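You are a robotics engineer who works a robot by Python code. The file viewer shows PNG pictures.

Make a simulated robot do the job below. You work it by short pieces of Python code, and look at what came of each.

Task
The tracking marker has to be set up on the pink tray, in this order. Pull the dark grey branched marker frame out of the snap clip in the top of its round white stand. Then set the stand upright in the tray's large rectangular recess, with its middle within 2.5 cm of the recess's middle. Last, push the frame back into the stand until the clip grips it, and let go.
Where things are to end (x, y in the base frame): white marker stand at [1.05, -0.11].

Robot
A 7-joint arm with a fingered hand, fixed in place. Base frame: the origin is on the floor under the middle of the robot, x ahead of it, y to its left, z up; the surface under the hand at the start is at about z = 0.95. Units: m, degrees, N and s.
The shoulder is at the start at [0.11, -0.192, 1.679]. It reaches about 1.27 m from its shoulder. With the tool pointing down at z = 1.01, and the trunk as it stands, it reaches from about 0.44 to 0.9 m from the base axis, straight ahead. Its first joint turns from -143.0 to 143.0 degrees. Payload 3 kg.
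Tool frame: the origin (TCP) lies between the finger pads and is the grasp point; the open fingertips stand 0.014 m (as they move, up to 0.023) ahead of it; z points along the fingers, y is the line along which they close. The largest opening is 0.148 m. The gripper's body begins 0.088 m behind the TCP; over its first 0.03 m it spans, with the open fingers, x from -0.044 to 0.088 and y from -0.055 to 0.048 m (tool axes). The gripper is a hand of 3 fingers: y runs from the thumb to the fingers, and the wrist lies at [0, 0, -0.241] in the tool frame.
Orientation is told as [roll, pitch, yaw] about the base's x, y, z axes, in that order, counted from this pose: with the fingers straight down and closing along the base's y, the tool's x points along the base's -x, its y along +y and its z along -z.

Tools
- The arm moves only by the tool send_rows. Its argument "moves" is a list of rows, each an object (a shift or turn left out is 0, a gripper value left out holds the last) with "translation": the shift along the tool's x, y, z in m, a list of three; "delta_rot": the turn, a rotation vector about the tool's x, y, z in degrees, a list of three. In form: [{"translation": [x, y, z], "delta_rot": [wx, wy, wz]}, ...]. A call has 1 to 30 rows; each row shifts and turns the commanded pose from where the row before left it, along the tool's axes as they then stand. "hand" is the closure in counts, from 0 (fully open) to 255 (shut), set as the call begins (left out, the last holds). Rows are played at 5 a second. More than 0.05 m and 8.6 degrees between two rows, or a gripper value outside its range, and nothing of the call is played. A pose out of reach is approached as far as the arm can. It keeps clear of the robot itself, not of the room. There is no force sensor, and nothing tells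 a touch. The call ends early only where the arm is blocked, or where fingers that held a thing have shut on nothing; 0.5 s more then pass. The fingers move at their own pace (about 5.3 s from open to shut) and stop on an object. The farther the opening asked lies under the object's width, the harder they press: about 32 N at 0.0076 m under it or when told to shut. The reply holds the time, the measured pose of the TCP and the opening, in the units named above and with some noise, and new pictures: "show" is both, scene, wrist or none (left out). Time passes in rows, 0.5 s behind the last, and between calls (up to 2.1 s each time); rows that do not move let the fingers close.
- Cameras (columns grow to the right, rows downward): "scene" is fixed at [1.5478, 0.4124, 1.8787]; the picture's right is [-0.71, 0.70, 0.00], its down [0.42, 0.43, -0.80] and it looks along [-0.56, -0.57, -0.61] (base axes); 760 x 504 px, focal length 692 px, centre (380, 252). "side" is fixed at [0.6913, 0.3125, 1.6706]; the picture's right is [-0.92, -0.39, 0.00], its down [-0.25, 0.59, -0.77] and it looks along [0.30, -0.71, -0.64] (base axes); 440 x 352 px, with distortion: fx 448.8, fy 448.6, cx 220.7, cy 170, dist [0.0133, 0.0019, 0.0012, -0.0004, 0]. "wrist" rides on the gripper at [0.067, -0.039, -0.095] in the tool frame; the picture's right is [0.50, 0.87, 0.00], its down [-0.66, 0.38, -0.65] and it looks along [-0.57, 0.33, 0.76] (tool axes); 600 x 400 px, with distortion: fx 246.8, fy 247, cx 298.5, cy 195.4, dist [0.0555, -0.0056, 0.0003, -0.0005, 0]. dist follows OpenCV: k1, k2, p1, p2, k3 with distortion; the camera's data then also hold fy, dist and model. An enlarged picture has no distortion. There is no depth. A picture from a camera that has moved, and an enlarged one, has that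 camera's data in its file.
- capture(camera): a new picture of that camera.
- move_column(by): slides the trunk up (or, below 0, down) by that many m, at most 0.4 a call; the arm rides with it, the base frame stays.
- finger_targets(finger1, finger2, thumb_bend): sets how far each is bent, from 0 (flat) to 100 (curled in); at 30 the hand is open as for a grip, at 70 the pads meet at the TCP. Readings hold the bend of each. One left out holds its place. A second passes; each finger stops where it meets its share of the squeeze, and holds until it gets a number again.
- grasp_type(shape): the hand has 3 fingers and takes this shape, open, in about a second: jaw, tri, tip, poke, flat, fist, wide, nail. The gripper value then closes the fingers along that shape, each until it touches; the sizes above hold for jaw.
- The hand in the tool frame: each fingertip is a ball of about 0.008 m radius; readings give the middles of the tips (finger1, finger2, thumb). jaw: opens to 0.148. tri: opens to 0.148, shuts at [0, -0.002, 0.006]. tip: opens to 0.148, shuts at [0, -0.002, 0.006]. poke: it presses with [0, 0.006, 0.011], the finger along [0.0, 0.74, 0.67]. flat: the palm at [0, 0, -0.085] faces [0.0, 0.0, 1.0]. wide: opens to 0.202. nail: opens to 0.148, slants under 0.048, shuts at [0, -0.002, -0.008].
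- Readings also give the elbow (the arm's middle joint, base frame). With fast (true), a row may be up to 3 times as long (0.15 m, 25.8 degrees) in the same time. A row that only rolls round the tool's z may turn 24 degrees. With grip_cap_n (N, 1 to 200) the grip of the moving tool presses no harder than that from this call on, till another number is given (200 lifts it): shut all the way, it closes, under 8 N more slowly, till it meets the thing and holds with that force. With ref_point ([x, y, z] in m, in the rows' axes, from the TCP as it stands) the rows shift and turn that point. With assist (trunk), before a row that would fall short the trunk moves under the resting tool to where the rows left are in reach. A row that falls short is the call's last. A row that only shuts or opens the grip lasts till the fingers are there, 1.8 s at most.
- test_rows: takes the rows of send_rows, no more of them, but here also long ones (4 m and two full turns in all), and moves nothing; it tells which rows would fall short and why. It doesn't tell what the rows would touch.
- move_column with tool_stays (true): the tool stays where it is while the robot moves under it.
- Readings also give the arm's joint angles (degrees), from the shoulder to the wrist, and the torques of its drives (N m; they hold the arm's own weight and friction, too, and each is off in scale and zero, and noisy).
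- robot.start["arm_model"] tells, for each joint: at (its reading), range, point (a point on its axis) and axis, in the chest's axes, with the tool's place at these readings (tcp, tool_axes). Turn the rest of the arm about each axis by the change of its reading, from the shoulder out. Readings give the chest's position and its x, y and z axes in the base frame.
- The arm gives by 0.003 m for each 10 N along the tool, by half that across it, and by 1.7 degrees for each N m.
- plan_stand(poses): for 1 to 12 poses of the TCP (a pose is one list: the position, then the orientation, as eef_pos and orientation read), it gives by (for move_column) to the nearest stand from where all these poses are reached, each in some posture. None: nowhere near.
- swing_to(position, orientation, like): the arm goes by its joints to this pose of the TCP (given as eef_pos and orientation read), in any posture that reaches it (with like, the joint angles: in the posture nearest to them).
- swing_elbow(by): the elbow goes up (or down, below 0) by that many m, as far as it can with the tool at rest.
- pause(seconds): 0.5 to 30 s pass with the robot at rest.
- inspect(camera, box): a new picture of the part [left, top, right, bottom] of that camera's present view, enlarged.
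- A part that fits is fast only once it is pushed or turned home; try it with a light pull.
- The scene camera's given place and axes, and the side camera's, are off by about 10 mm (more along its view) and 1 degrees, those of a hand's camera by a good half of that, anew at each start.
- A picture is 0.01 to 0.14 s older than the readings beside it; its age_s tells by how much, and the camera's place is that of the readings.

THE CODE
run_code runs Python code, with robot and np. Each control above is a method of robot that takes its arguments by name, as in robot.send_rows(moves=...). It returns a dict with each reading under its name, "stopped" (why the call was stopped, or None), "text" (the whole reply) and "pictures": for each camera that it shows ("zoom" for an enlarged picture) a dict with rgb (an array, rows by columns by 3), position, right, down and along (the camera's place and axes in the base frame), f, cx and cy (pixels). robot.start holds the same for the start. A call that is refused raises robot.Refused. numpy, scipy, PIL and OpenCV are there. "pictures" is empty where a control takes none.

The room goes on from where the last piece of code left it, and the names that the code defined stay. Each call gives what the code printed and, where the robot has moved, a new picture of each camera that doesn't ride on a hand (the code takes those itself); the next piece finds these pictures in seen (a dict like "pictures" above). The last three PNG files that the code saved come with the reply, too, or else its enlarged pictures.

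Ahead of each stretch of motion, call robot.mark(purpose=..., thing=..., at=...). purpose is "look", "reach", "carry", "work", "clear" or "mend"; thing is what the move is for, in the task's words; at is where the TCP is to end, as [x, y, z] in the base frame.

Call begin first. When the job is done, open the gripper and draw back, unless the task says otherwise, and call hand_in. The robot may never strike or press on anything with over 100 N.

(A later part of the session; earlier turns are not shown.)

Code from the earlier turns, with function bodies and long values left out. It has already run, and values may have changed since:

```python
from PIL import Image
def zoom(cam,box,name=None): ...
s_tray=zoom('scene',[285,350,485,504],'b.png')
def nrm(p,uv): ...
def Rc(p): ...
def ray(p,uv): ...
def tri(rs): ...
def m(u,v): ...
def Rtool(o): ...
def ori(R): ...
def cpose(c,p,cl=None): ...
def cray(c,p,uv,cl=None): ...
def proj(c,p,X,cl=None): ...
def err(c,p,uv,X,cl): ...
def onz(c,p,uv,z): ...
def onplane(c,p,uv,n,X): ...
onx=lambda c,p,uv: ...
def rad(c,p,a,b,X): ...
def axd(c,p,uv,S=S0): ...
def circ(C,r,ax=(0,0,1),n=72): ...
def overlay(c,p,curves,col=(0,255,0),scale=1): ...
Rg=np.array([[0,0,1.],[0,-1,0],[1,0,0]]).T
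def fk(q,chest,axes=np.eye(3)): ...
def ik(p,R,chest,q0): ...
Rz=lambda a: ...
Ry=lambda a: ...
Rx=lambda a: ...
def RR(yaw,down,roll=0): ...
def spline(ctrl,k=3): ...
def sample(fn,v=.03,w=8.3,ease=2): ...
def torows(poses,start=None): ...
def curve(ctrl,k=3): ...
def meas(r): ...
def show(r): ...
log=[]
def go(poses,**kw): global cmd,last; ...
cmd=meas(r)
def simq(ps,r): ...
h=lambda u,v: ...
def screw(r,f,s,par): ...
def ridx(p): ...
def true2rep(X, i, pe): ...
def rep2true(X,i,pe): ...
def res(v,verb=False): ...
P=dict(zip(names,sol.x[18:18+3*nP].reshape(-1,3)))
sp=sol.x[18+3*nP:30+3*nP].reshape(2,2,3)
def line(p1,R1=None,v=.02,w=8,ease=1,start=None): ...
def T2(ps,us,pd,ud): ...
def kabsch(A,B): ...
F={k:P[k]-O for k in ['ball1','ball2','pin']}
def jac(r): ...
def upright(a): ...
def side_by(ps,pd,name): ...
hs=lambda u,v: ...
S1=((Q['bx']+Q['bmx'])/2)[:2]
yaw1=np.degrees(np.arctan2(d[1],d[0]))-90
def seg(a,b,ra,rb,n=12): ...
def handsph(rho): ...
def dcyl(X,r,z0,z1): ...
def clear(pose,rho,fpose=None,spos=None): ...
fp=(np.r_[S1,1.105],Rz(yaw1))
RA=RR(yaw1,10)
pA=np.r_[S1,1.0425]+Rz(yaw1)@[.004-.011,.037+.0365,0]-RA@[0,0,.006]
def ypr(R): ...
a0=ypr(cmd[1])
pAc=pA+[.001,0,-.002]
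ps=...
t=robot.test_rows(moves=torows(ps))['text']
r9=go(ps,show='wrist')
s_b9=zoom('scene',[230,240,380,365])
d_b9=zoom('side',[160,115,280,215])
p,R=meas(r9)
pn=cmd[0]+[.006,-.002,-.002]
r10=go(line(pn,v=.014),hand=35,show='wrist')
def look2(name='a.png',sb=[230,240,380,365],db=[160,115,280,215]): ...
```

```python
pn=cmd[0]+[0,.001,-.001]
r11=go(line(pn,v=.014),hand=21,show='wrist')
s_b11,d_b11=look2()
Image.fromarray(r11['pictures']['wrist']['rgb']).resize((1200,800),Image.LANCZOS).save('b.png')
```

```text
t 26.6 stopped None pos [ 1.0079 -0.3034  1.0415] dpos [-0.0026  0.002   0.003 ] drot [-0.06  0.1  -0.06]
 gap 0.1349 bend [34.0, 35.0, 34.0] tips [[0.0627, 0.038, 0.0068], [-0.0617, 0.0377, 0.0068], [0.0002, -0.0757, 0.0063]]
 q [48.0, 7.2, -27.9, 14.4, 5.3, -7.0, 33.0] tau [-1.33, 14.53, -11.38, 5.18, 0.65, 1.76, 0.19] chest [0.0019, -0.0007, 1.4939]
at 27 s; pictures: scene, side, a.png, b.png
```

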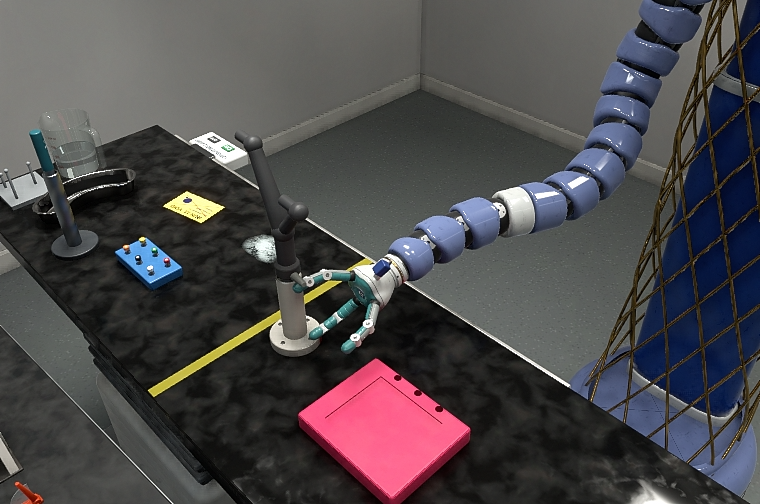

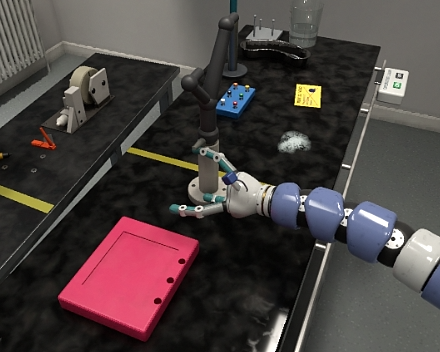

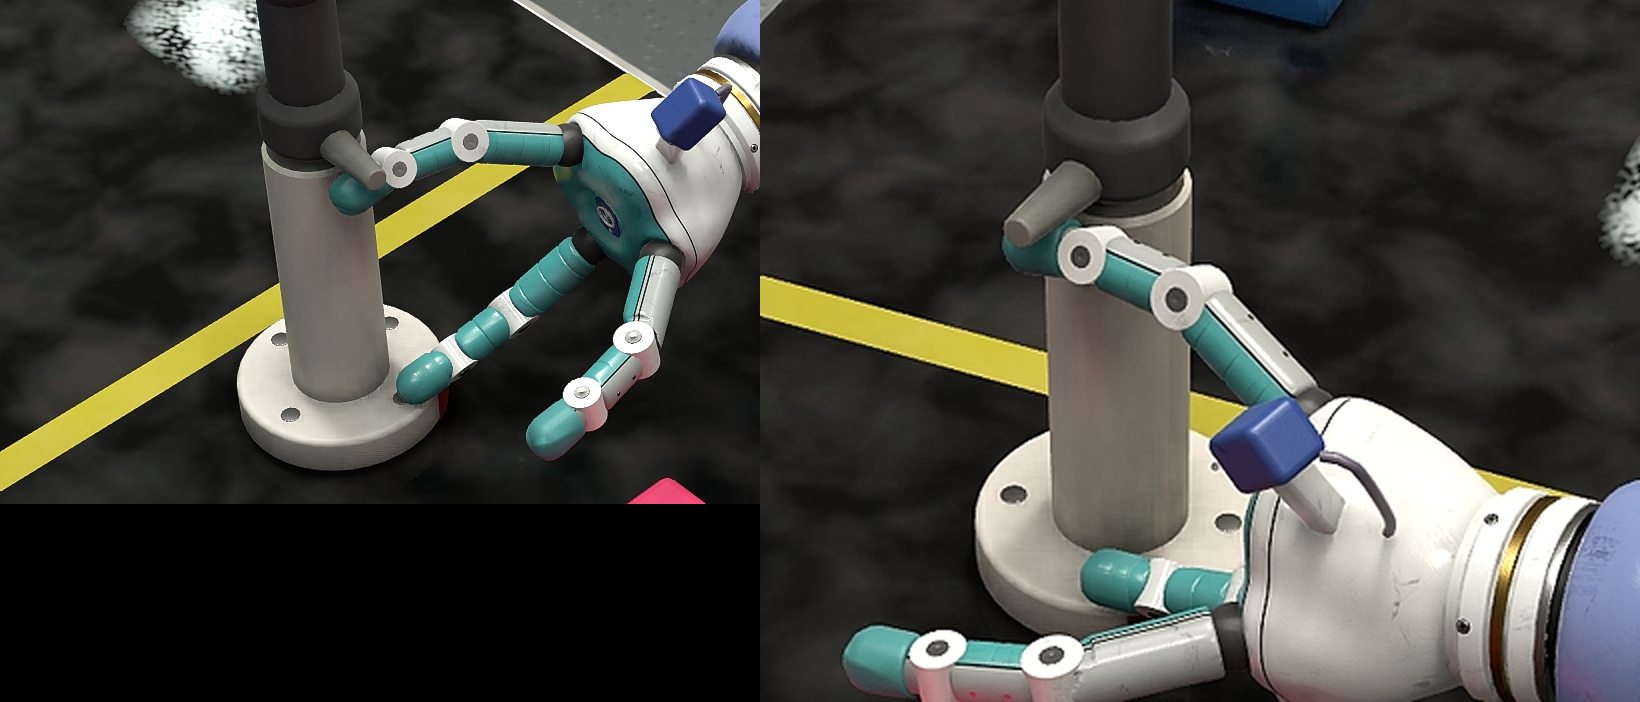

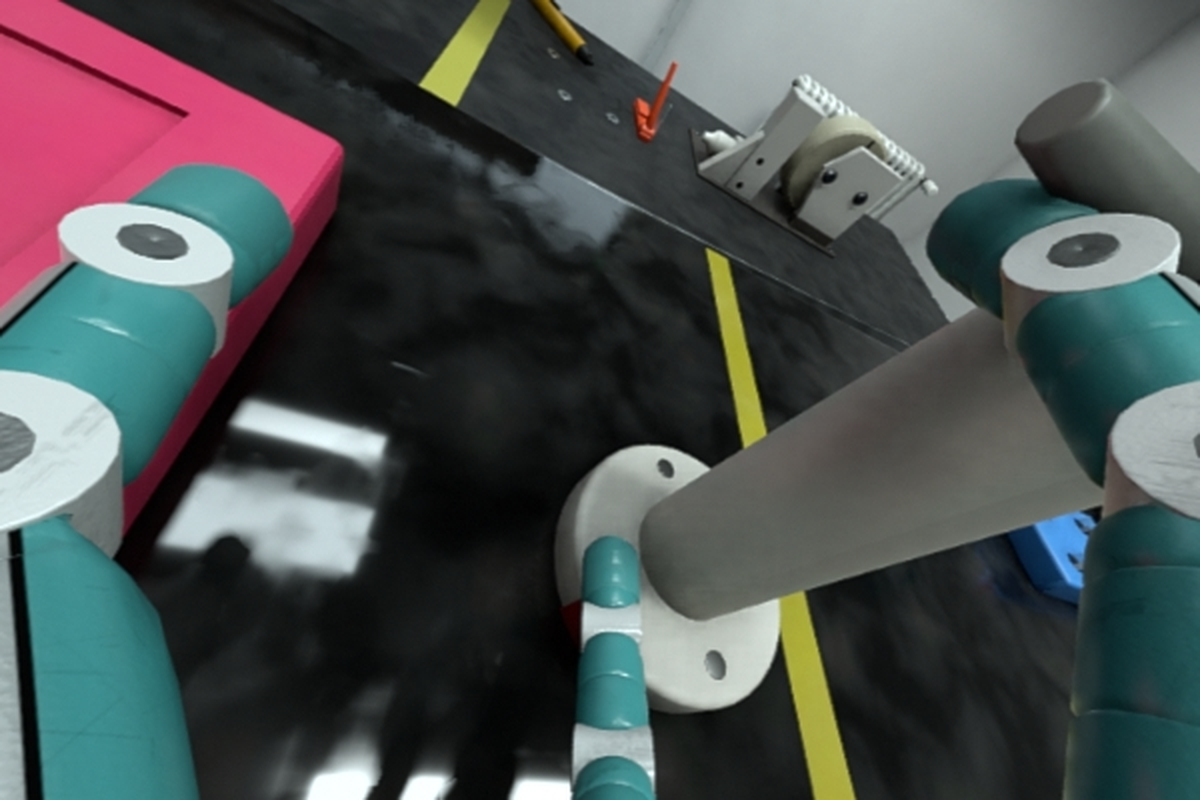

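```python
pn=cmd[0]+[-.001,.0005,-.002]
r12=go(line(pn,v=.014),hand=5,show='wrist')
s_b12,d_b12=look2()
Image.fromarray(r12['pictures']['wrist']['rgb']).resize((1200,800),Image.LANCZOS).save('b.png')
```

```text
t 27.5 stopped None pos [ 1.0075 -0.3029  1.0389] dpos [-0.002   0.002   0.0024] drot [-0.16  0.21  0.05]
 gap 0.1445 bend [32.0, 35.0, 31.0] tips [[0.0664, 0.0401, 0.008], [-0.0619, 0.0388, 0.0086], [-0.0003, -0.0814, 0.006]]
 q [48.0, 7.2, -27.8, 14.4, 5.3, -7.0, 33.0] tau [-0.46, 10.16, -8.08, 4.01, 0.5, 0.97, 0.27] chest [0.0017, -0.0005, 1.4939]
at 28 s; pictures: scene, side, a.png, b.png
```

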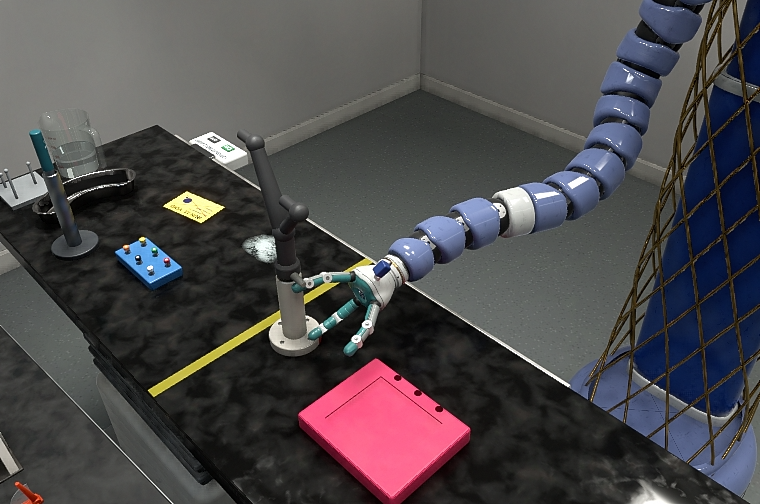

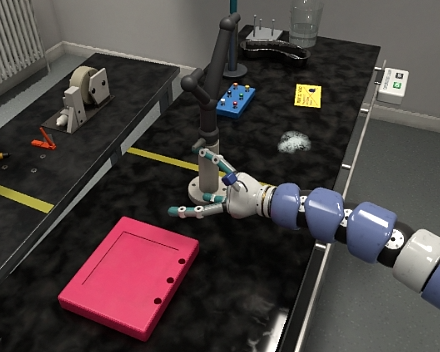

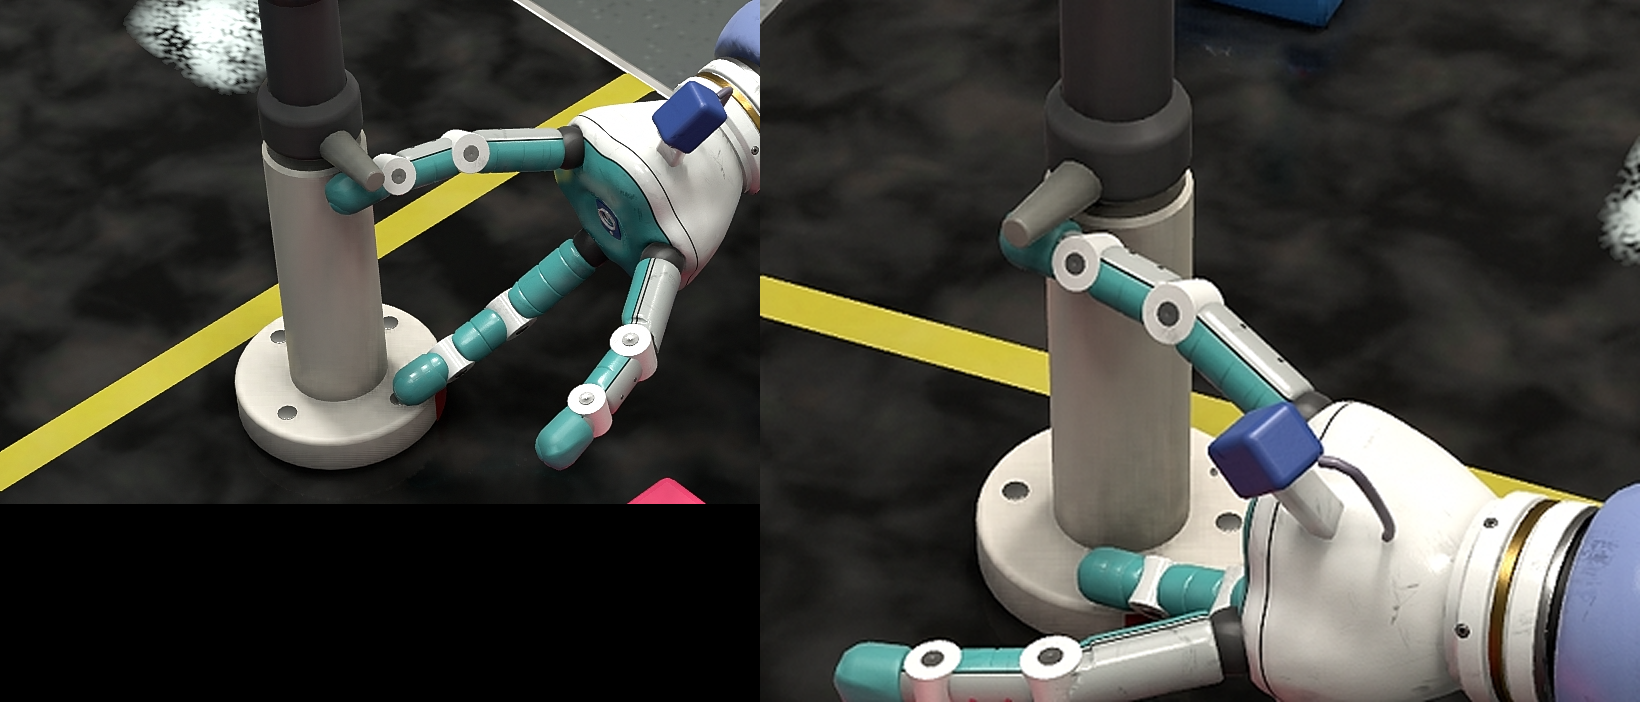

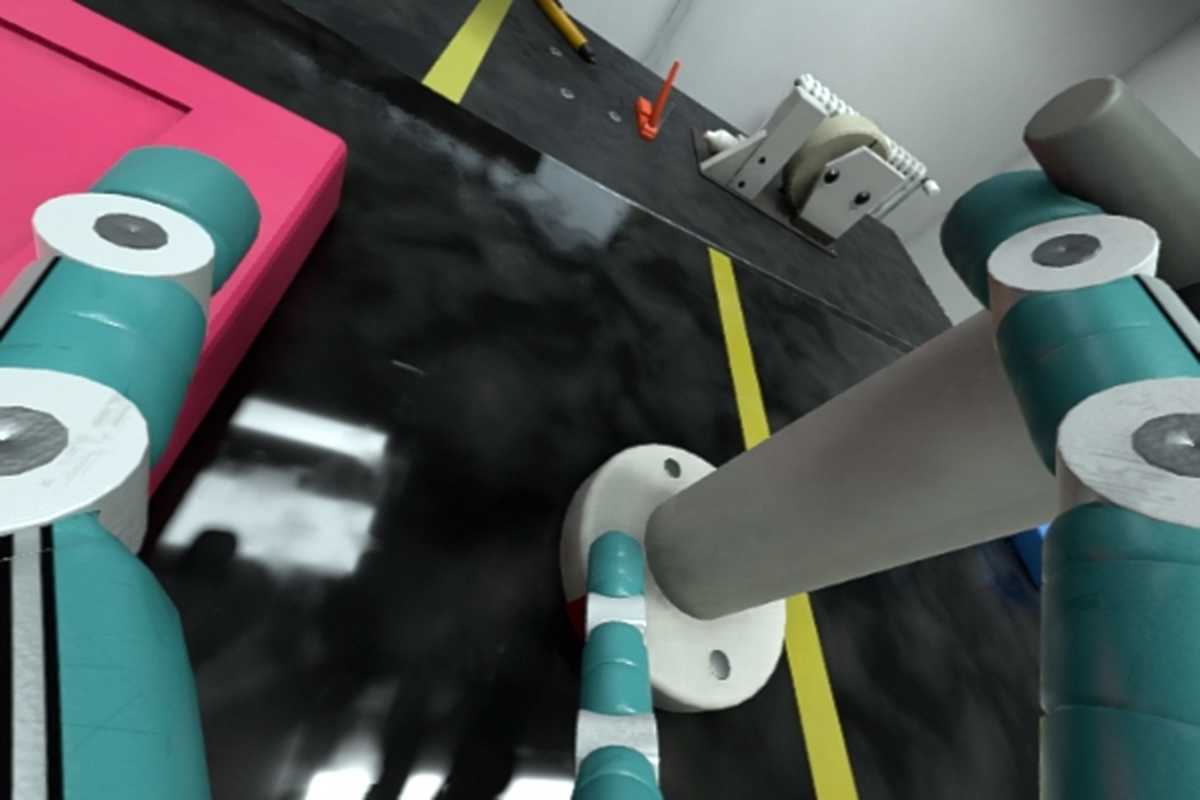

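```python
def look4(name='a.png',boxes=None):
    b=boxes or ([205,115,335,245],[160,0,285,100],[240,245,345,315],[175,115,250,175])
    s1=zoom('scene',b[0]); d1=zoom('side',b[1]); s2=zoom('scene',b[2]); d2=zoom('side',b[3]); side_by(s1,d1,name); side_by(s2,d2,'b'+name[1:]); return s1,d1,s2,d2
s_t12,d_t12,s_m12,d_m12=look4()
for k,a in dict(pin=(s_b12,(374,182.5),d_b12,hs(1015,233)),bx=(s_b12,(287,412.5),d_b12,hs(1014.5,490.5)),bmx=(s_b12,(388.5,323),d_b12,hs(1229,521))).items(): print(k,T2(*a))
```

```text
pin (array([ 1.0208, -0.3282,  1.1196]), np.float64(0.15))
bx (array([ 1.0488, -0.3736,  0.9721]), np.float64(0.13))
bmx (array([ 0.9782, -0.3879,  0.9712]), np.float64(0.12))
at 28 s; pictures: a.png, b.png
```

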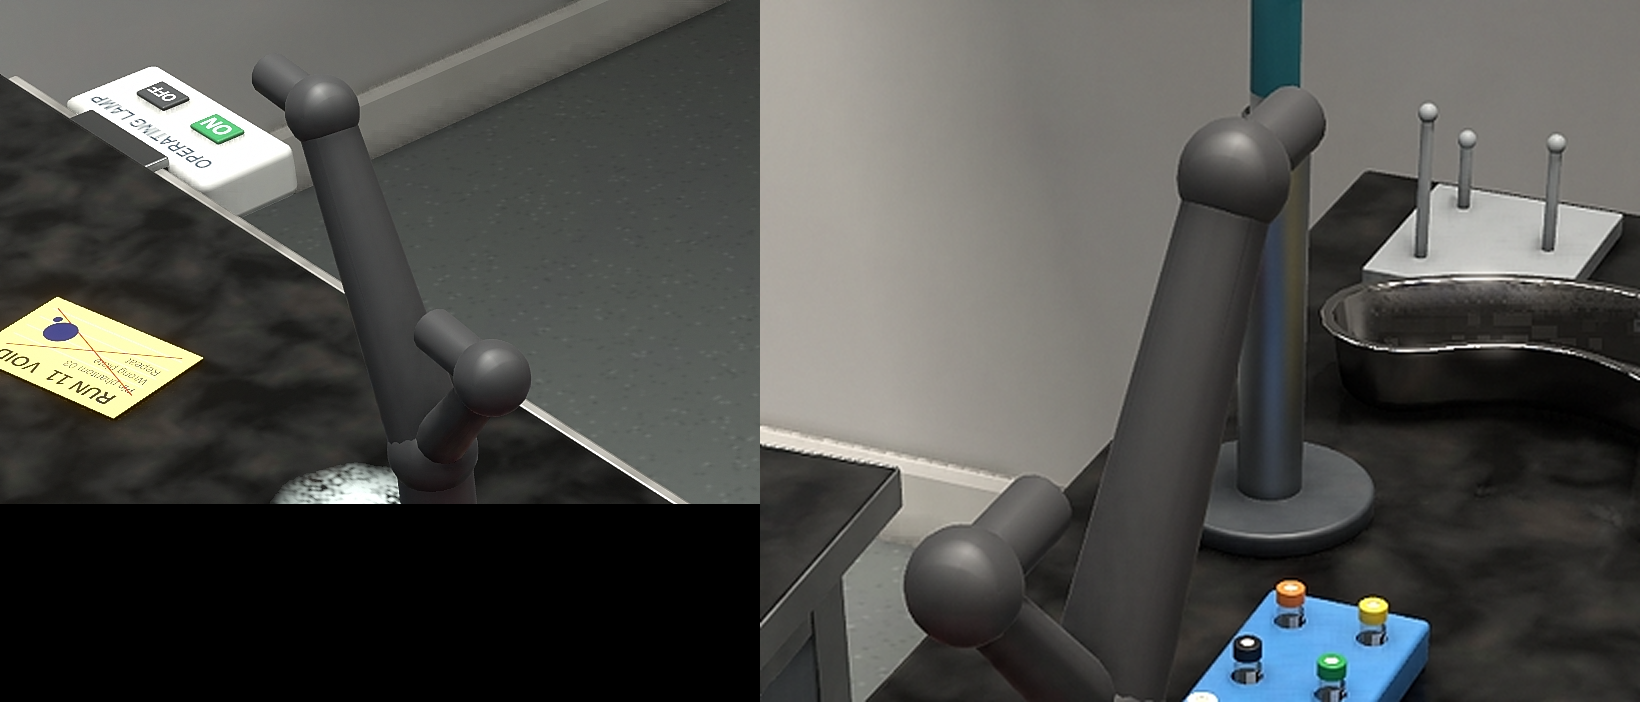

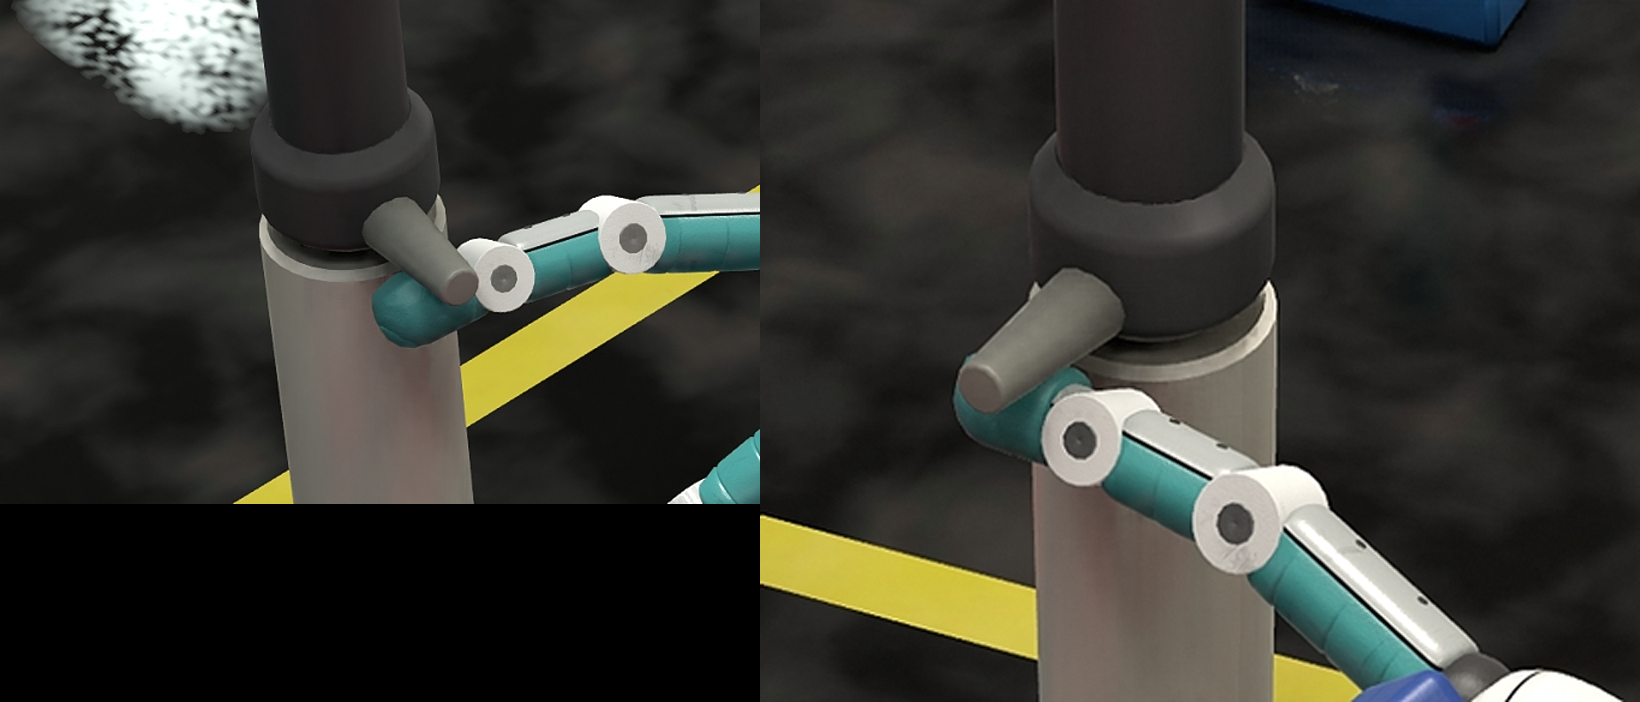

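```python
r13=robot.finger_targets(finger1=27,finger2=28); show(r13); log.append(r13)
s_b13,d_b13=look2()
w=robot.capture(camera='wrist'); print(w.keys()); Image.fromarray(w['pictures']['wrist']['rgb']).resize((1200,800),Image.LANCZOS).save('b.png')
```

```text
t 29.0 stopped None pos [ 1.0059 -0.3057  1.0424] dpos [-0.0036 -0.0008  0.0059] drot [-0.97 -0.07 -0.18]
 gap 0.1284 bend [28.0, 34.0, 31.0] tips [[0.0718, 0.044, 0.0061], [-0.0623, 0.0337, 0.012], [-0.0003, -0.0814, 0.006]]
 q [47.6, 7.3, -27.6, 14.5, 5.7, -6.9, 32.3] tau [-3.55, -4.95, -4.28, -14.44, 0.59, -6.34, 0.63] chest [0.0012, -0.0015, 1.4945]
dict_keys(['stopped', 'text', 'taken', 'pictures'])
at 29 s; pictures: scene, side, a.png, b.png
```

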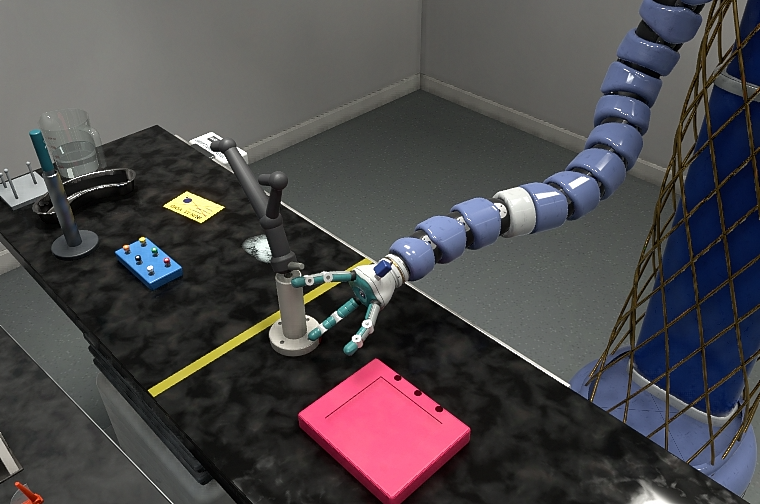

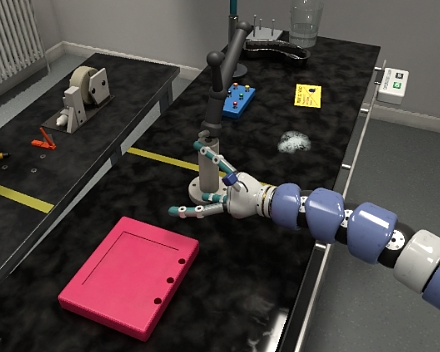

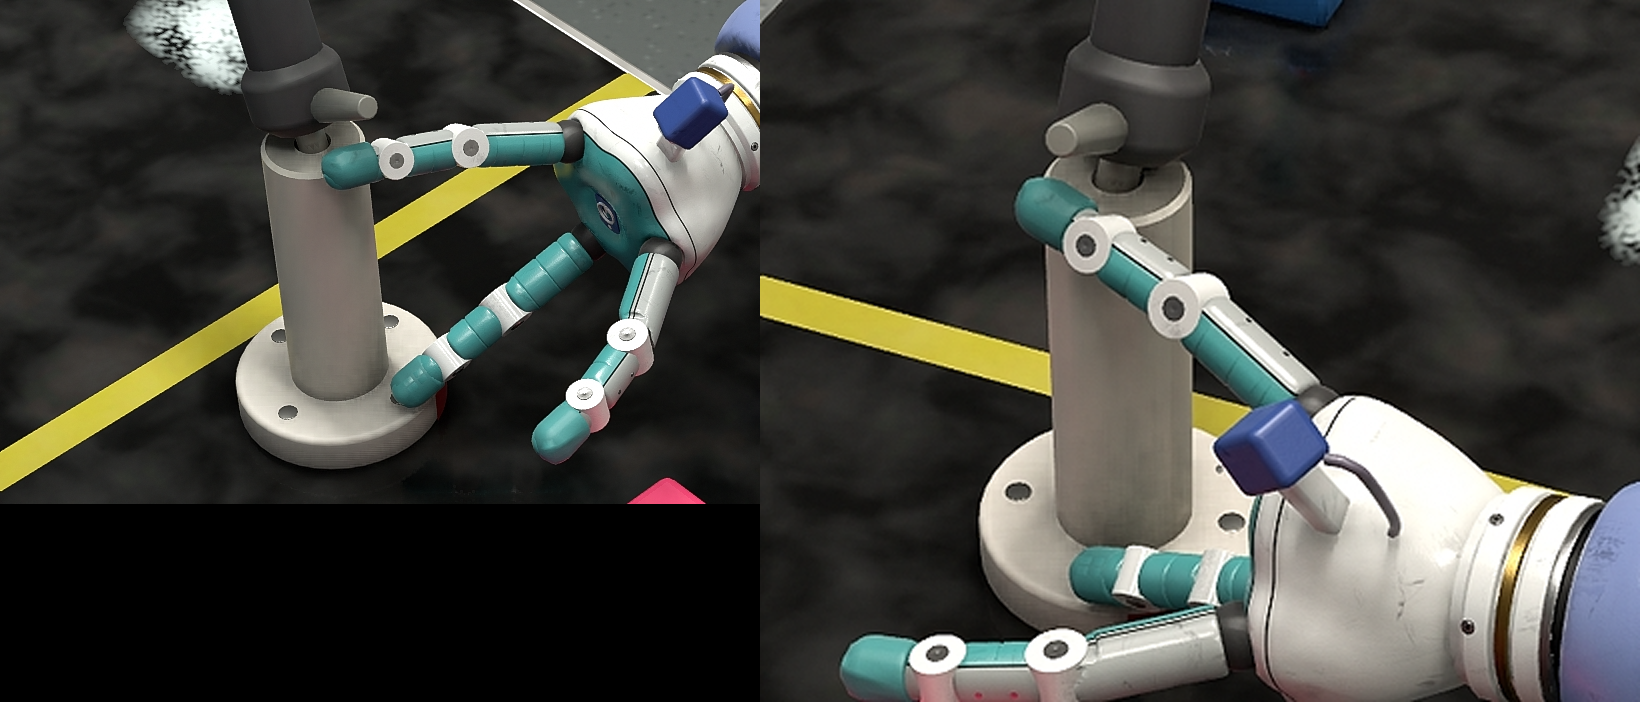

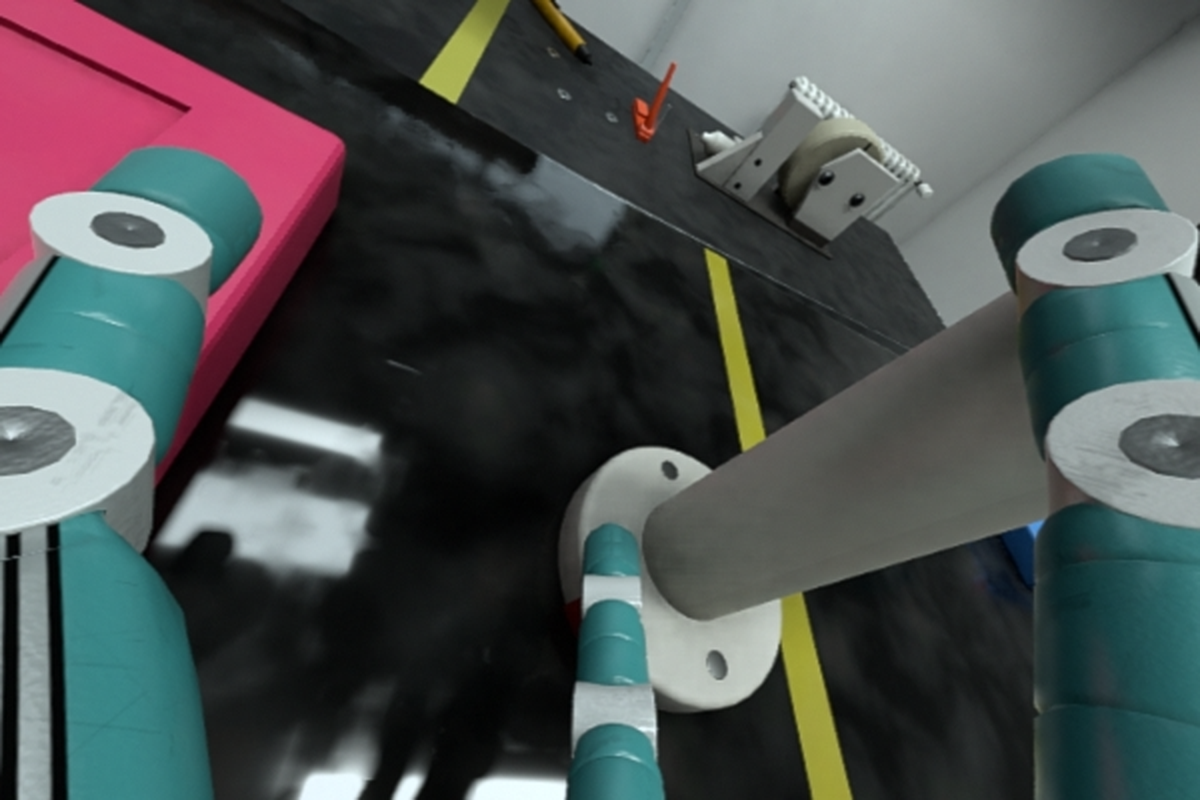

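```python
s_t13,d_t13,s_m13,d_m13=look4(boxes=([190,115,320,245],[170,5,295,105],[235,235,340,305],[172,108,247,168]))
```

```text
at 29 s; pictures: a.png, b.png
```

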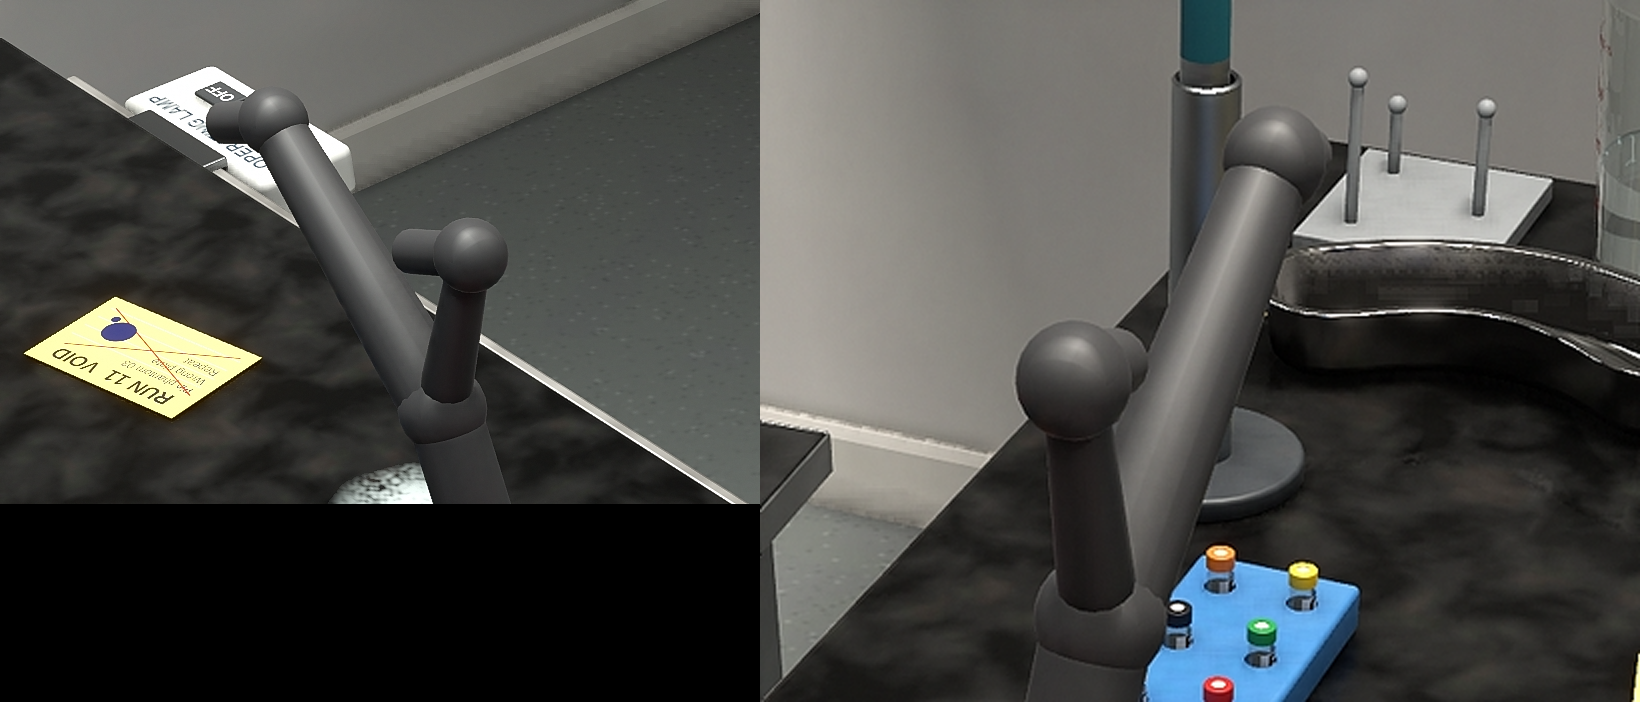

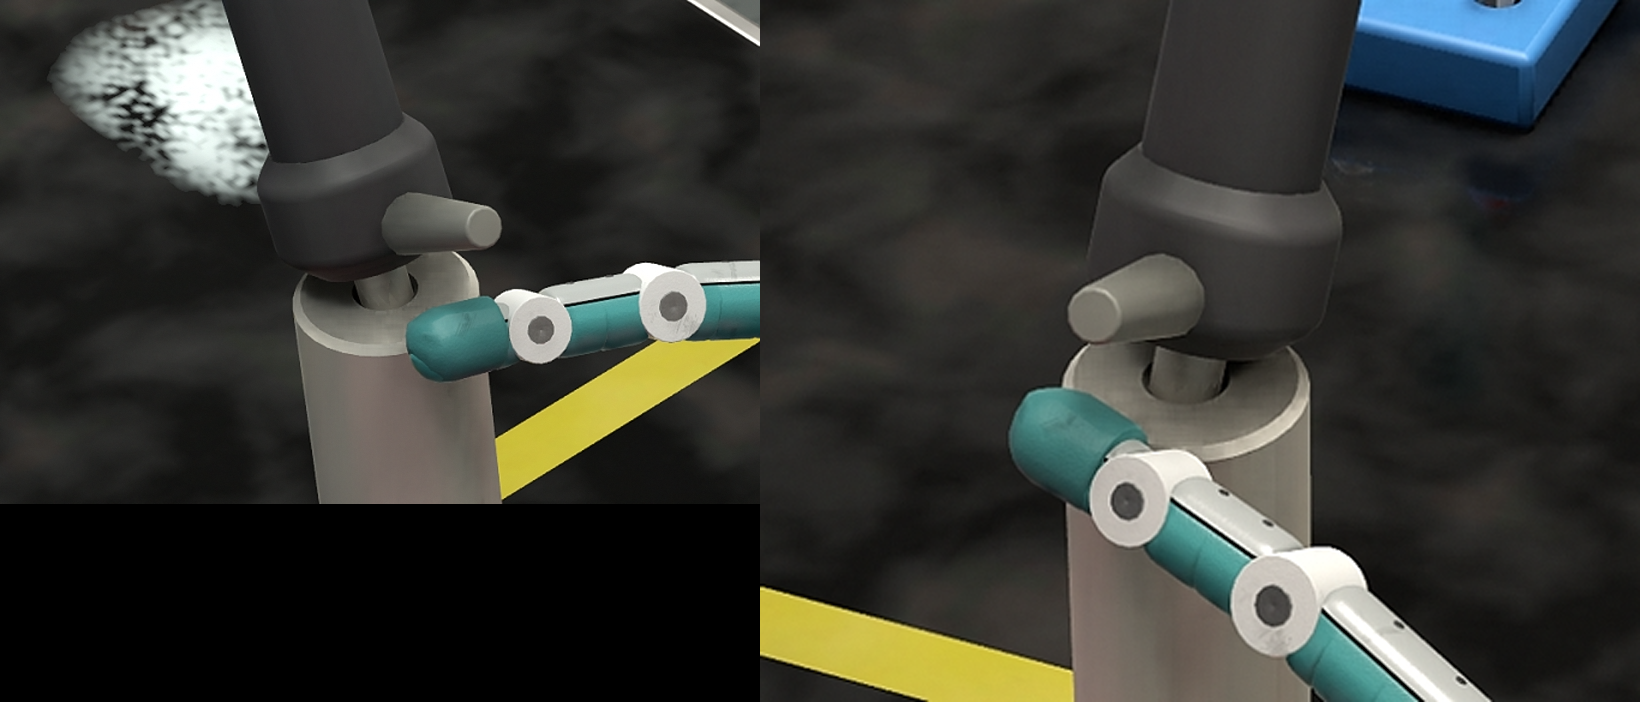

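```python
Q={}
for k,a in dict(ball1=(s_t13,(273,122),d_t13,hs(1276,159)),ball2=(s_t13,(470.5,255),d_t13,hs(1073.5,380)),pin=(s_m13,(483,227),d_m13,hs(1094.5,316.5)),bx=(s_b13,(287.5,412),d_b13,hs(1017.5,491)),bmx=(s_b13,(389,322),d_b13,hs(1232,521.5)),hole=(s_m13,(385,292),d_m13,hs(1186,384))).items():
    Q[k],e=T2(*a); print(k,Q[k],e)
print(T2(s_b13,(366.5,107),d_b13,hs(1059.5,139)))
Rf,tf=kabsch([F[k] for k in F],[Q[k] for k in F]); print(Rf.as_euler('ZYX',degrees=True),tf,Rf.as_matrix()[:,2],np.degrees(np.arccos(Rf.as_matrix()[2,2])))
print([np.linalg.norm(Rf.apply(F[k])+tf-Q[k]) for k in F])
B=(Q['bx']+Q['bmx'])/2; print(B)
print('hole r',rad('scene',s_m13,(352,294),(418,291),Q['hole']),rad('side',d_m13,hs(1142,384),hs(1230,384),Q['hole']))
print('peg r',rad('scene',s_m13,(356,285),(408,273),Q['hole']),rad('side',d_m13,hs(1152,362),hs(1224,370),Q['hole']))
print('tray hole r',rad('scene',s_tray,(474,141),(501,141),P['h2']))
s_th=zoom('scene',[380,365,460,420]); d_th=zoom('side',[135,250,210,310]); side_by(s_th,d_th,'a.png')
```

```text
ball1 [ 0.9996 -0.5394  1.2915] 0.45
ball2 [ 1.002  -0.3941  1.2873] 0.11
pin [ 1.0108 -0.3415  1.1464] 0.06
bx [ 1.0481 -0.3743  0.9714] 0.07
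bmx [ 0.9774 -0.3886  0.9708] 0.06
hole [ 1.0126 -0.3821  1.1038] 0.15
(array([ 1.0116, -0.3409,  1.1471]), np.float64(0.08))
[-0.8447 -3.3696 23.2471] [ 1.0123 -0.3852  1.1116] [-0.0598 -0.3939  0.9172] 23.476647685684636
[np.float64(0.0004501957678935406), np.float64(0.0009915474005828672), np.float64(0.0005421072885827126)]
[ 1.0127 -0.3815  0.9711]
hole r 0.007909408189025293 0.007956910852709482
peg r 0.006386370259019561 0.006547467076307404
tray hole r 0.006800274366124309
at 29 s; pictures: a.png
```

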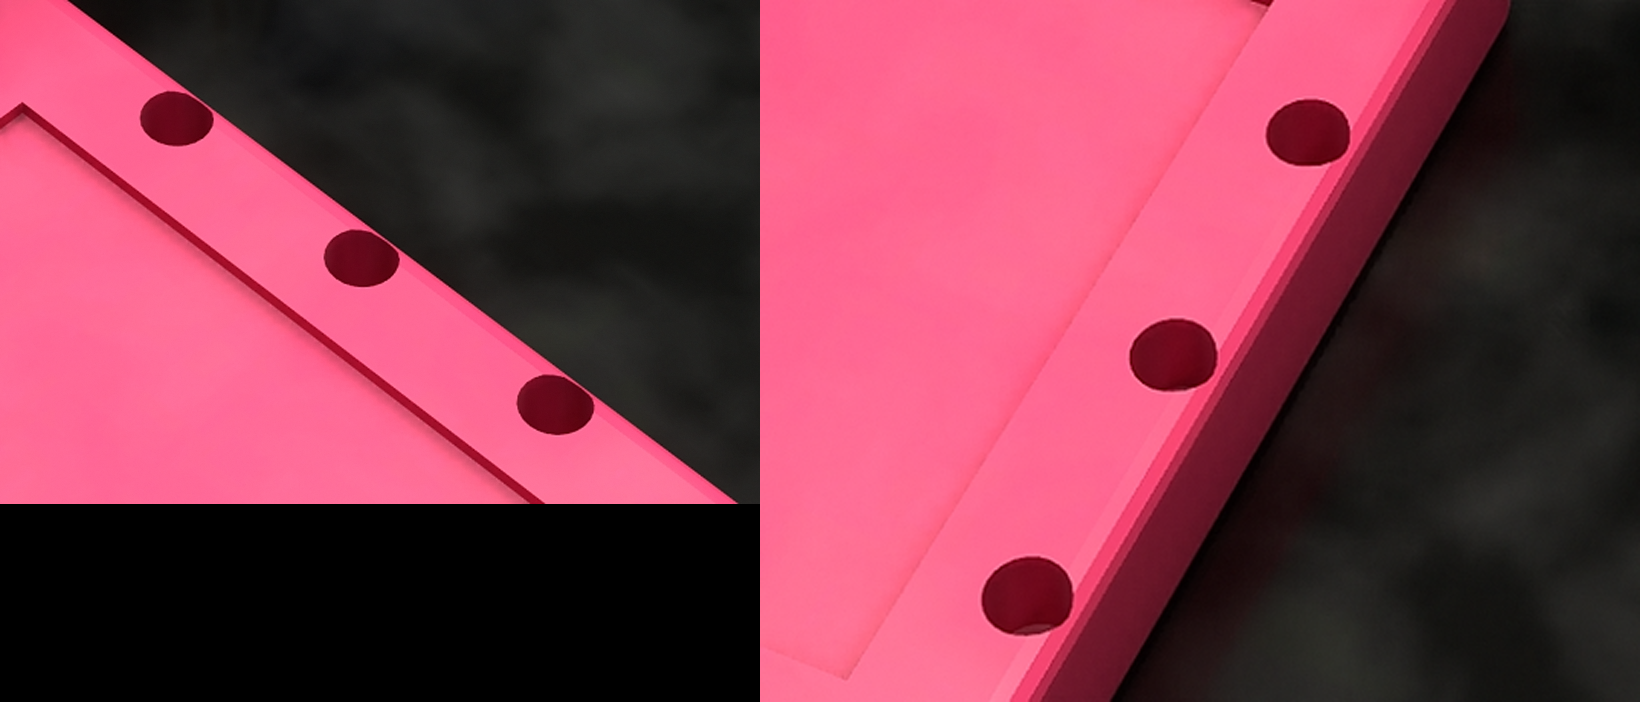

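```python
Rf13,tf13=Rf.as_matrix(),tf.copy(); Sp=np.array([1.0127,-.3817,1.1045])
def grasp_pose(Rf,tf,u0=.010,zc=.049,depth=.006): return tf+Rf@[-depth,-u0,zc],Rf@Rg
pG,RG=grasp_pose(Rf13,tf13); aG=ypr(RG); print(pG,aG)
for rho in (.056,[.0296,.0394,.0348]): print(clear((pG,RG),rho,(tf13,Rf13),Sp))
robot.mark(purpose='reach',thing='dark grey branched marker frame',at=pG.tolist())
r14=robot.finger_targets(finger1=43,finger2=43,thumb_bend=43); show(r14); log.append(r14)
s_t14,d_t14,s_m14,d_m14=look4(boxes=([190,115,320,245],[170,5,295,105],[230,240,380,365],[160,115,280,215]))
```

```text
[ 1.0035 -0.4136  1.1522] [-0.8447 -3.3696 23.2471]
[[7, 7, 19, 61], [89, 7, 61, 72]]
[[-1, -1, -1, 61], [65, 6, 53, 72]]
t 30.8 stopped None pos [ 1.0076 -0.3041  1.0392] dpos [-0.0019  0.0008  0.0027] drot [-0.14  0.01 -0.05]
 gap 0.0875 bend [41.0, 35.0, 40.0] tips [[0.0536, 0.0307, 0.0073], [-0.0682, 0.0262, 0.0015], [0.0005, -0.0567, 0.0058]]
 q [47.7, 7.2, -27.7, 14.4, 6.0, -6.9, 32.6] tau [-1.66, 12.01, -9.9, 2.32, 0.75, 0.33, 0.19] chest [0.0024, -0.0024, 1.494]
at 31 s; pictures: scene, side, a.png, b.png
```

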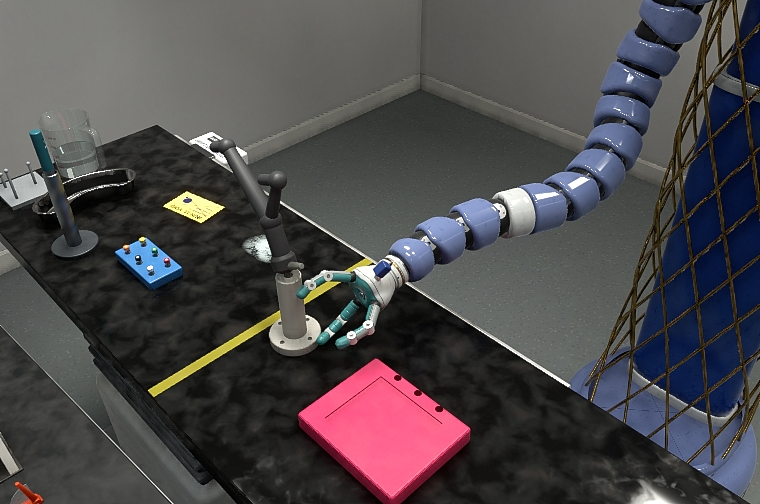

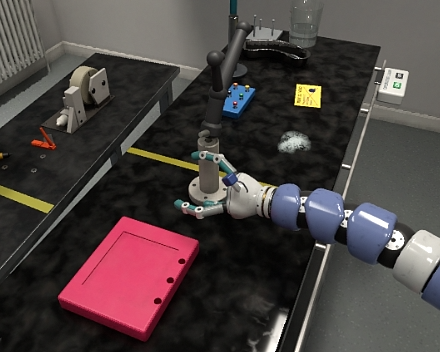

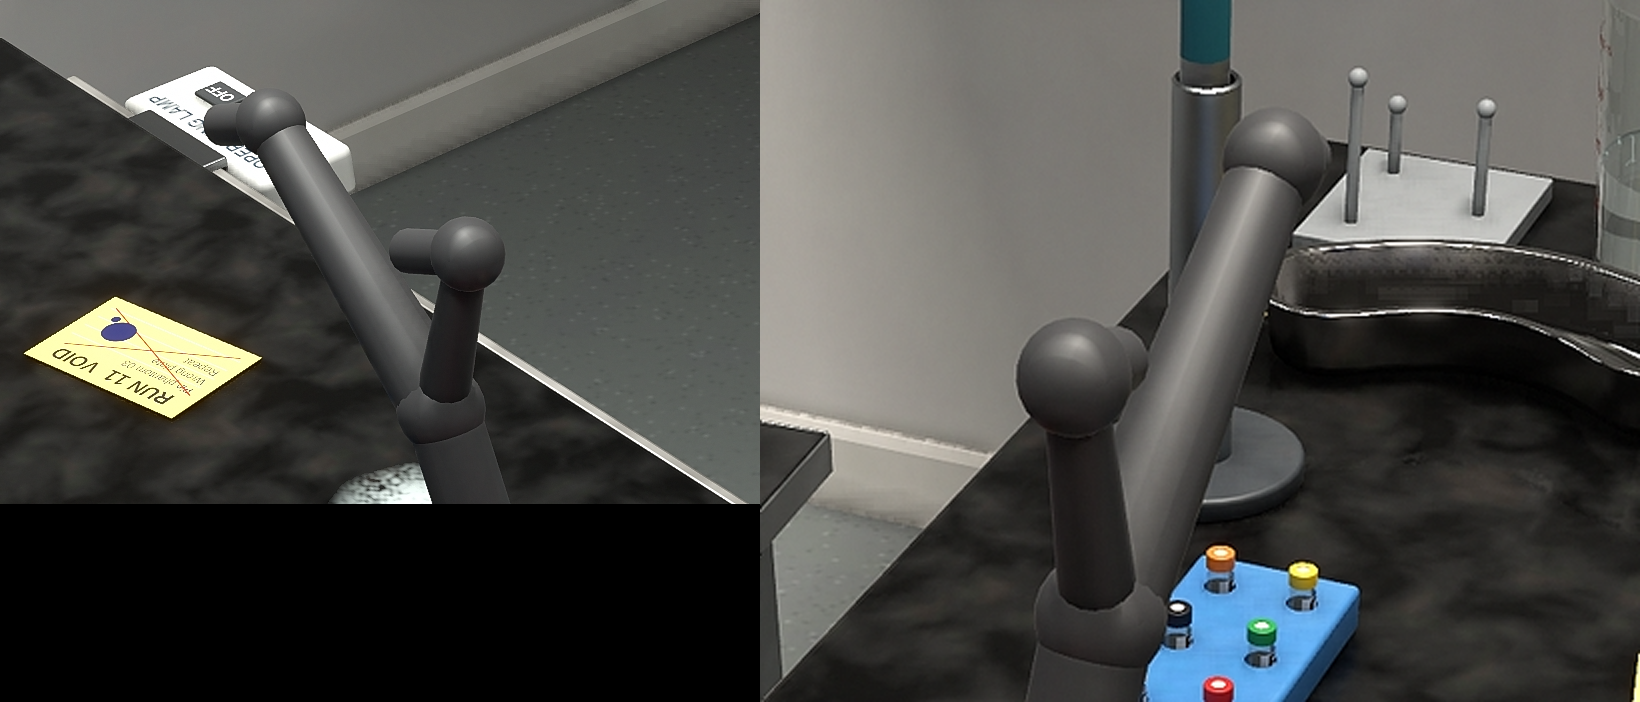

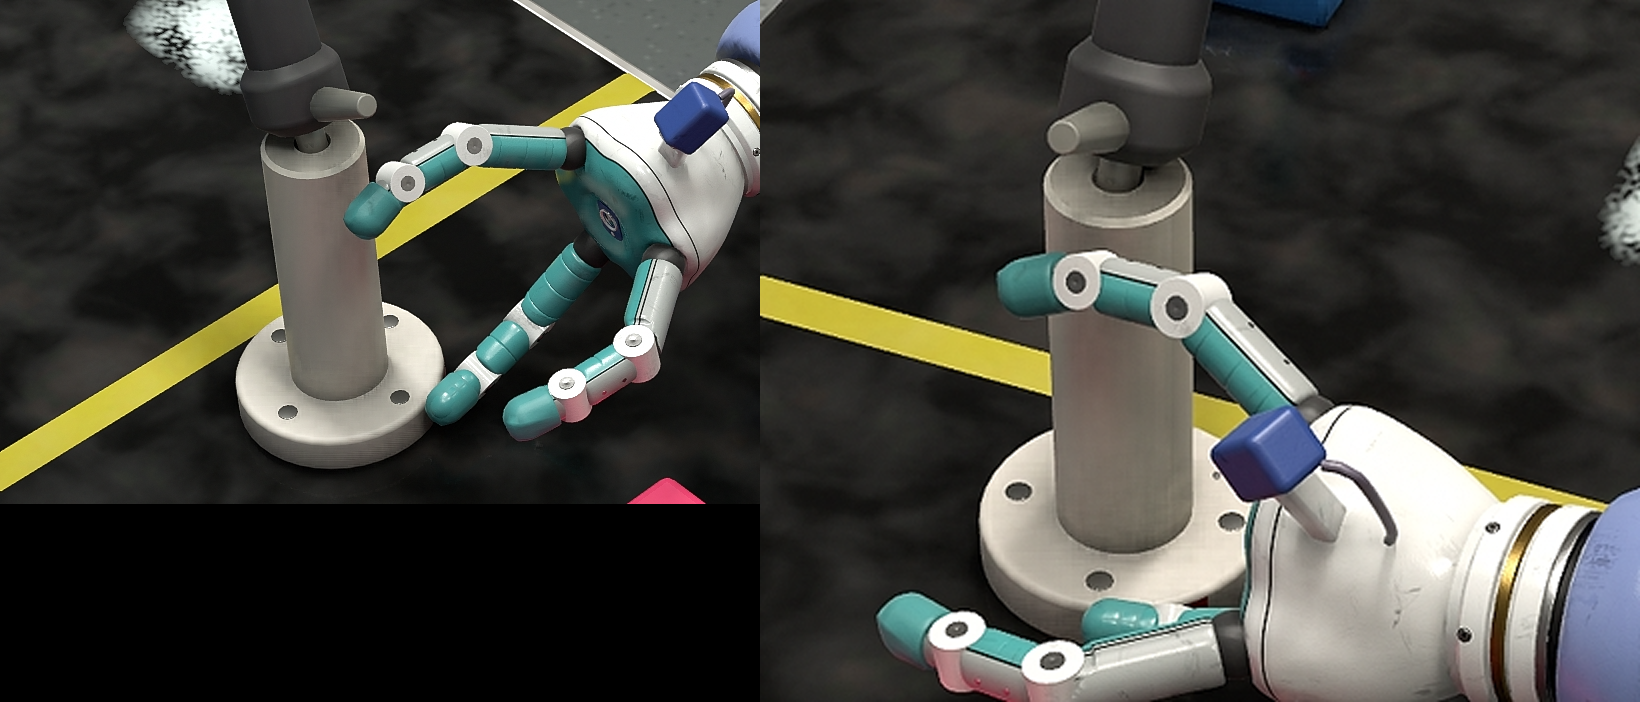

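```python
Rf14=Rx(.8)@Rf13
pG,RG=grasp_pose(Rf14,tf13,u0=.013); aG=ypr(RG); a0=ypr(cmd[1])
pre=pG-.045*RG[:,2]
ps=sample(curve([[*cmd[0],*a0],[*(cmd[0]+[-.045,.008,.018]),*a0],[.94,-.31,1.085,-3,6,6],[.945,-.405,1.145,-1,-2,21],[*pre,*aG]]),v=.032,ease=1)
for q in ps: print(q[0],clear(q,.062,(tf13,Rf14),Sp))
t=robot.test_rows(moves=torows(ps+[(pG,RG)]))['text']; print(t)
assert 'every row' in t
go(ps[:2]); r15=go(ps[2:],hand=88,show='wrist')
s_t15,d_t15,s_m15,d_m15=look4(boxes=([190,115,320,245],[170,5,295,105],[225,180,405,300],[175,65,300,165]))
Image.fromarray(overlay('wrist',r15['pictures']['wrist'],[circ(tf13+Rf14@[0,0,z],r,Rf14[:,2]) for z,r in [(.003,.02),(.033,.017),(.083,.0168)]],scale=2)).save('c.png')
```

```text
[ 0.9964 -0.3029  1.0422] [[29, 126, 132, 105], [16, 9, 108, 92]]
[ 0.9712 -0.3024  1.0563] [[31, 117, 125, 122], [24, 28, 113, 114]]
[ 0.9534 -0.313   1.0756] [[32, 103, 109, 130], [33, 44, 108, 126]]
[ 0.9469 -0.3335  1.0949] [[30, 84, 85, 127], [44, 39, 92, 126]]
[ 0.9451 -0.3565  1.1122] [[33, 65, 63, 123], [58, 34, 75, 123]]
[ 0.9462 -0.3805  1.1283] [[33, 49, 47, 119], [76, 31, 66, 121]]
[ 0.9515 -0.4049  1.1429] [[33, 38, 43, 112], [95, 31, 66, 118]]
[ 0.9586 -0.4162  1.148 ] [[32, 33, 39, 106], [102, 29, 67, 114]]
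every row is in reach
fingertips at the last pose, as now bent (base frame): [[1.006, -0.466, 1.19], [1.008, -0.412, 1.079], [1.007, -0.364, 1.176]]
t 32.5 stopped None pos [ 0.9689 -0.2993  1.0587] dpos [-0.0023  0.0031  0.0024] drot [-0.16 -0.05  0.11]
 gap 0.0851 bend [43.0, 35.0, 42.0] tips [[0.0512, 0.0284, 0.0055], [-0.0682, 0.0262, 0.0015], [0.0, -0.0582, 0.0065]]
 q [43.6, 4.7, -28.7, 18.7, 6.1, -10.1, 28.9] tau [-2.57, 11.94, -8.78, 2.27, 0.91, 0.2, 0.14] chest [0.0023, -0.0023, 1.4941]
t 34.3 stopped None pos [ 0.9559 -0.4139  1.1482] dpos [-0.0027  0.0023  0.0002] drot [-0.25  0.12 -0.11]
 gap 0.096 bend [44.0, 44.0, 45.0] tips [[0.049, 0.0277, 0.0064], [-0.0488, 0.0294, 0.0059], [0.0005, -0.0562, 0.006]]
 q [56.3, 5.9, -28.4, 18.4, 32.2, -13.8, 32.3] tau [-1.21, 12.94, -9.07, 2.42, 1.38, 0.06, 0.19] chest [0.0022, -0.0028, 1.4941]
at 34 s; pictures: scene, side, a.png, b.png, c.png
```

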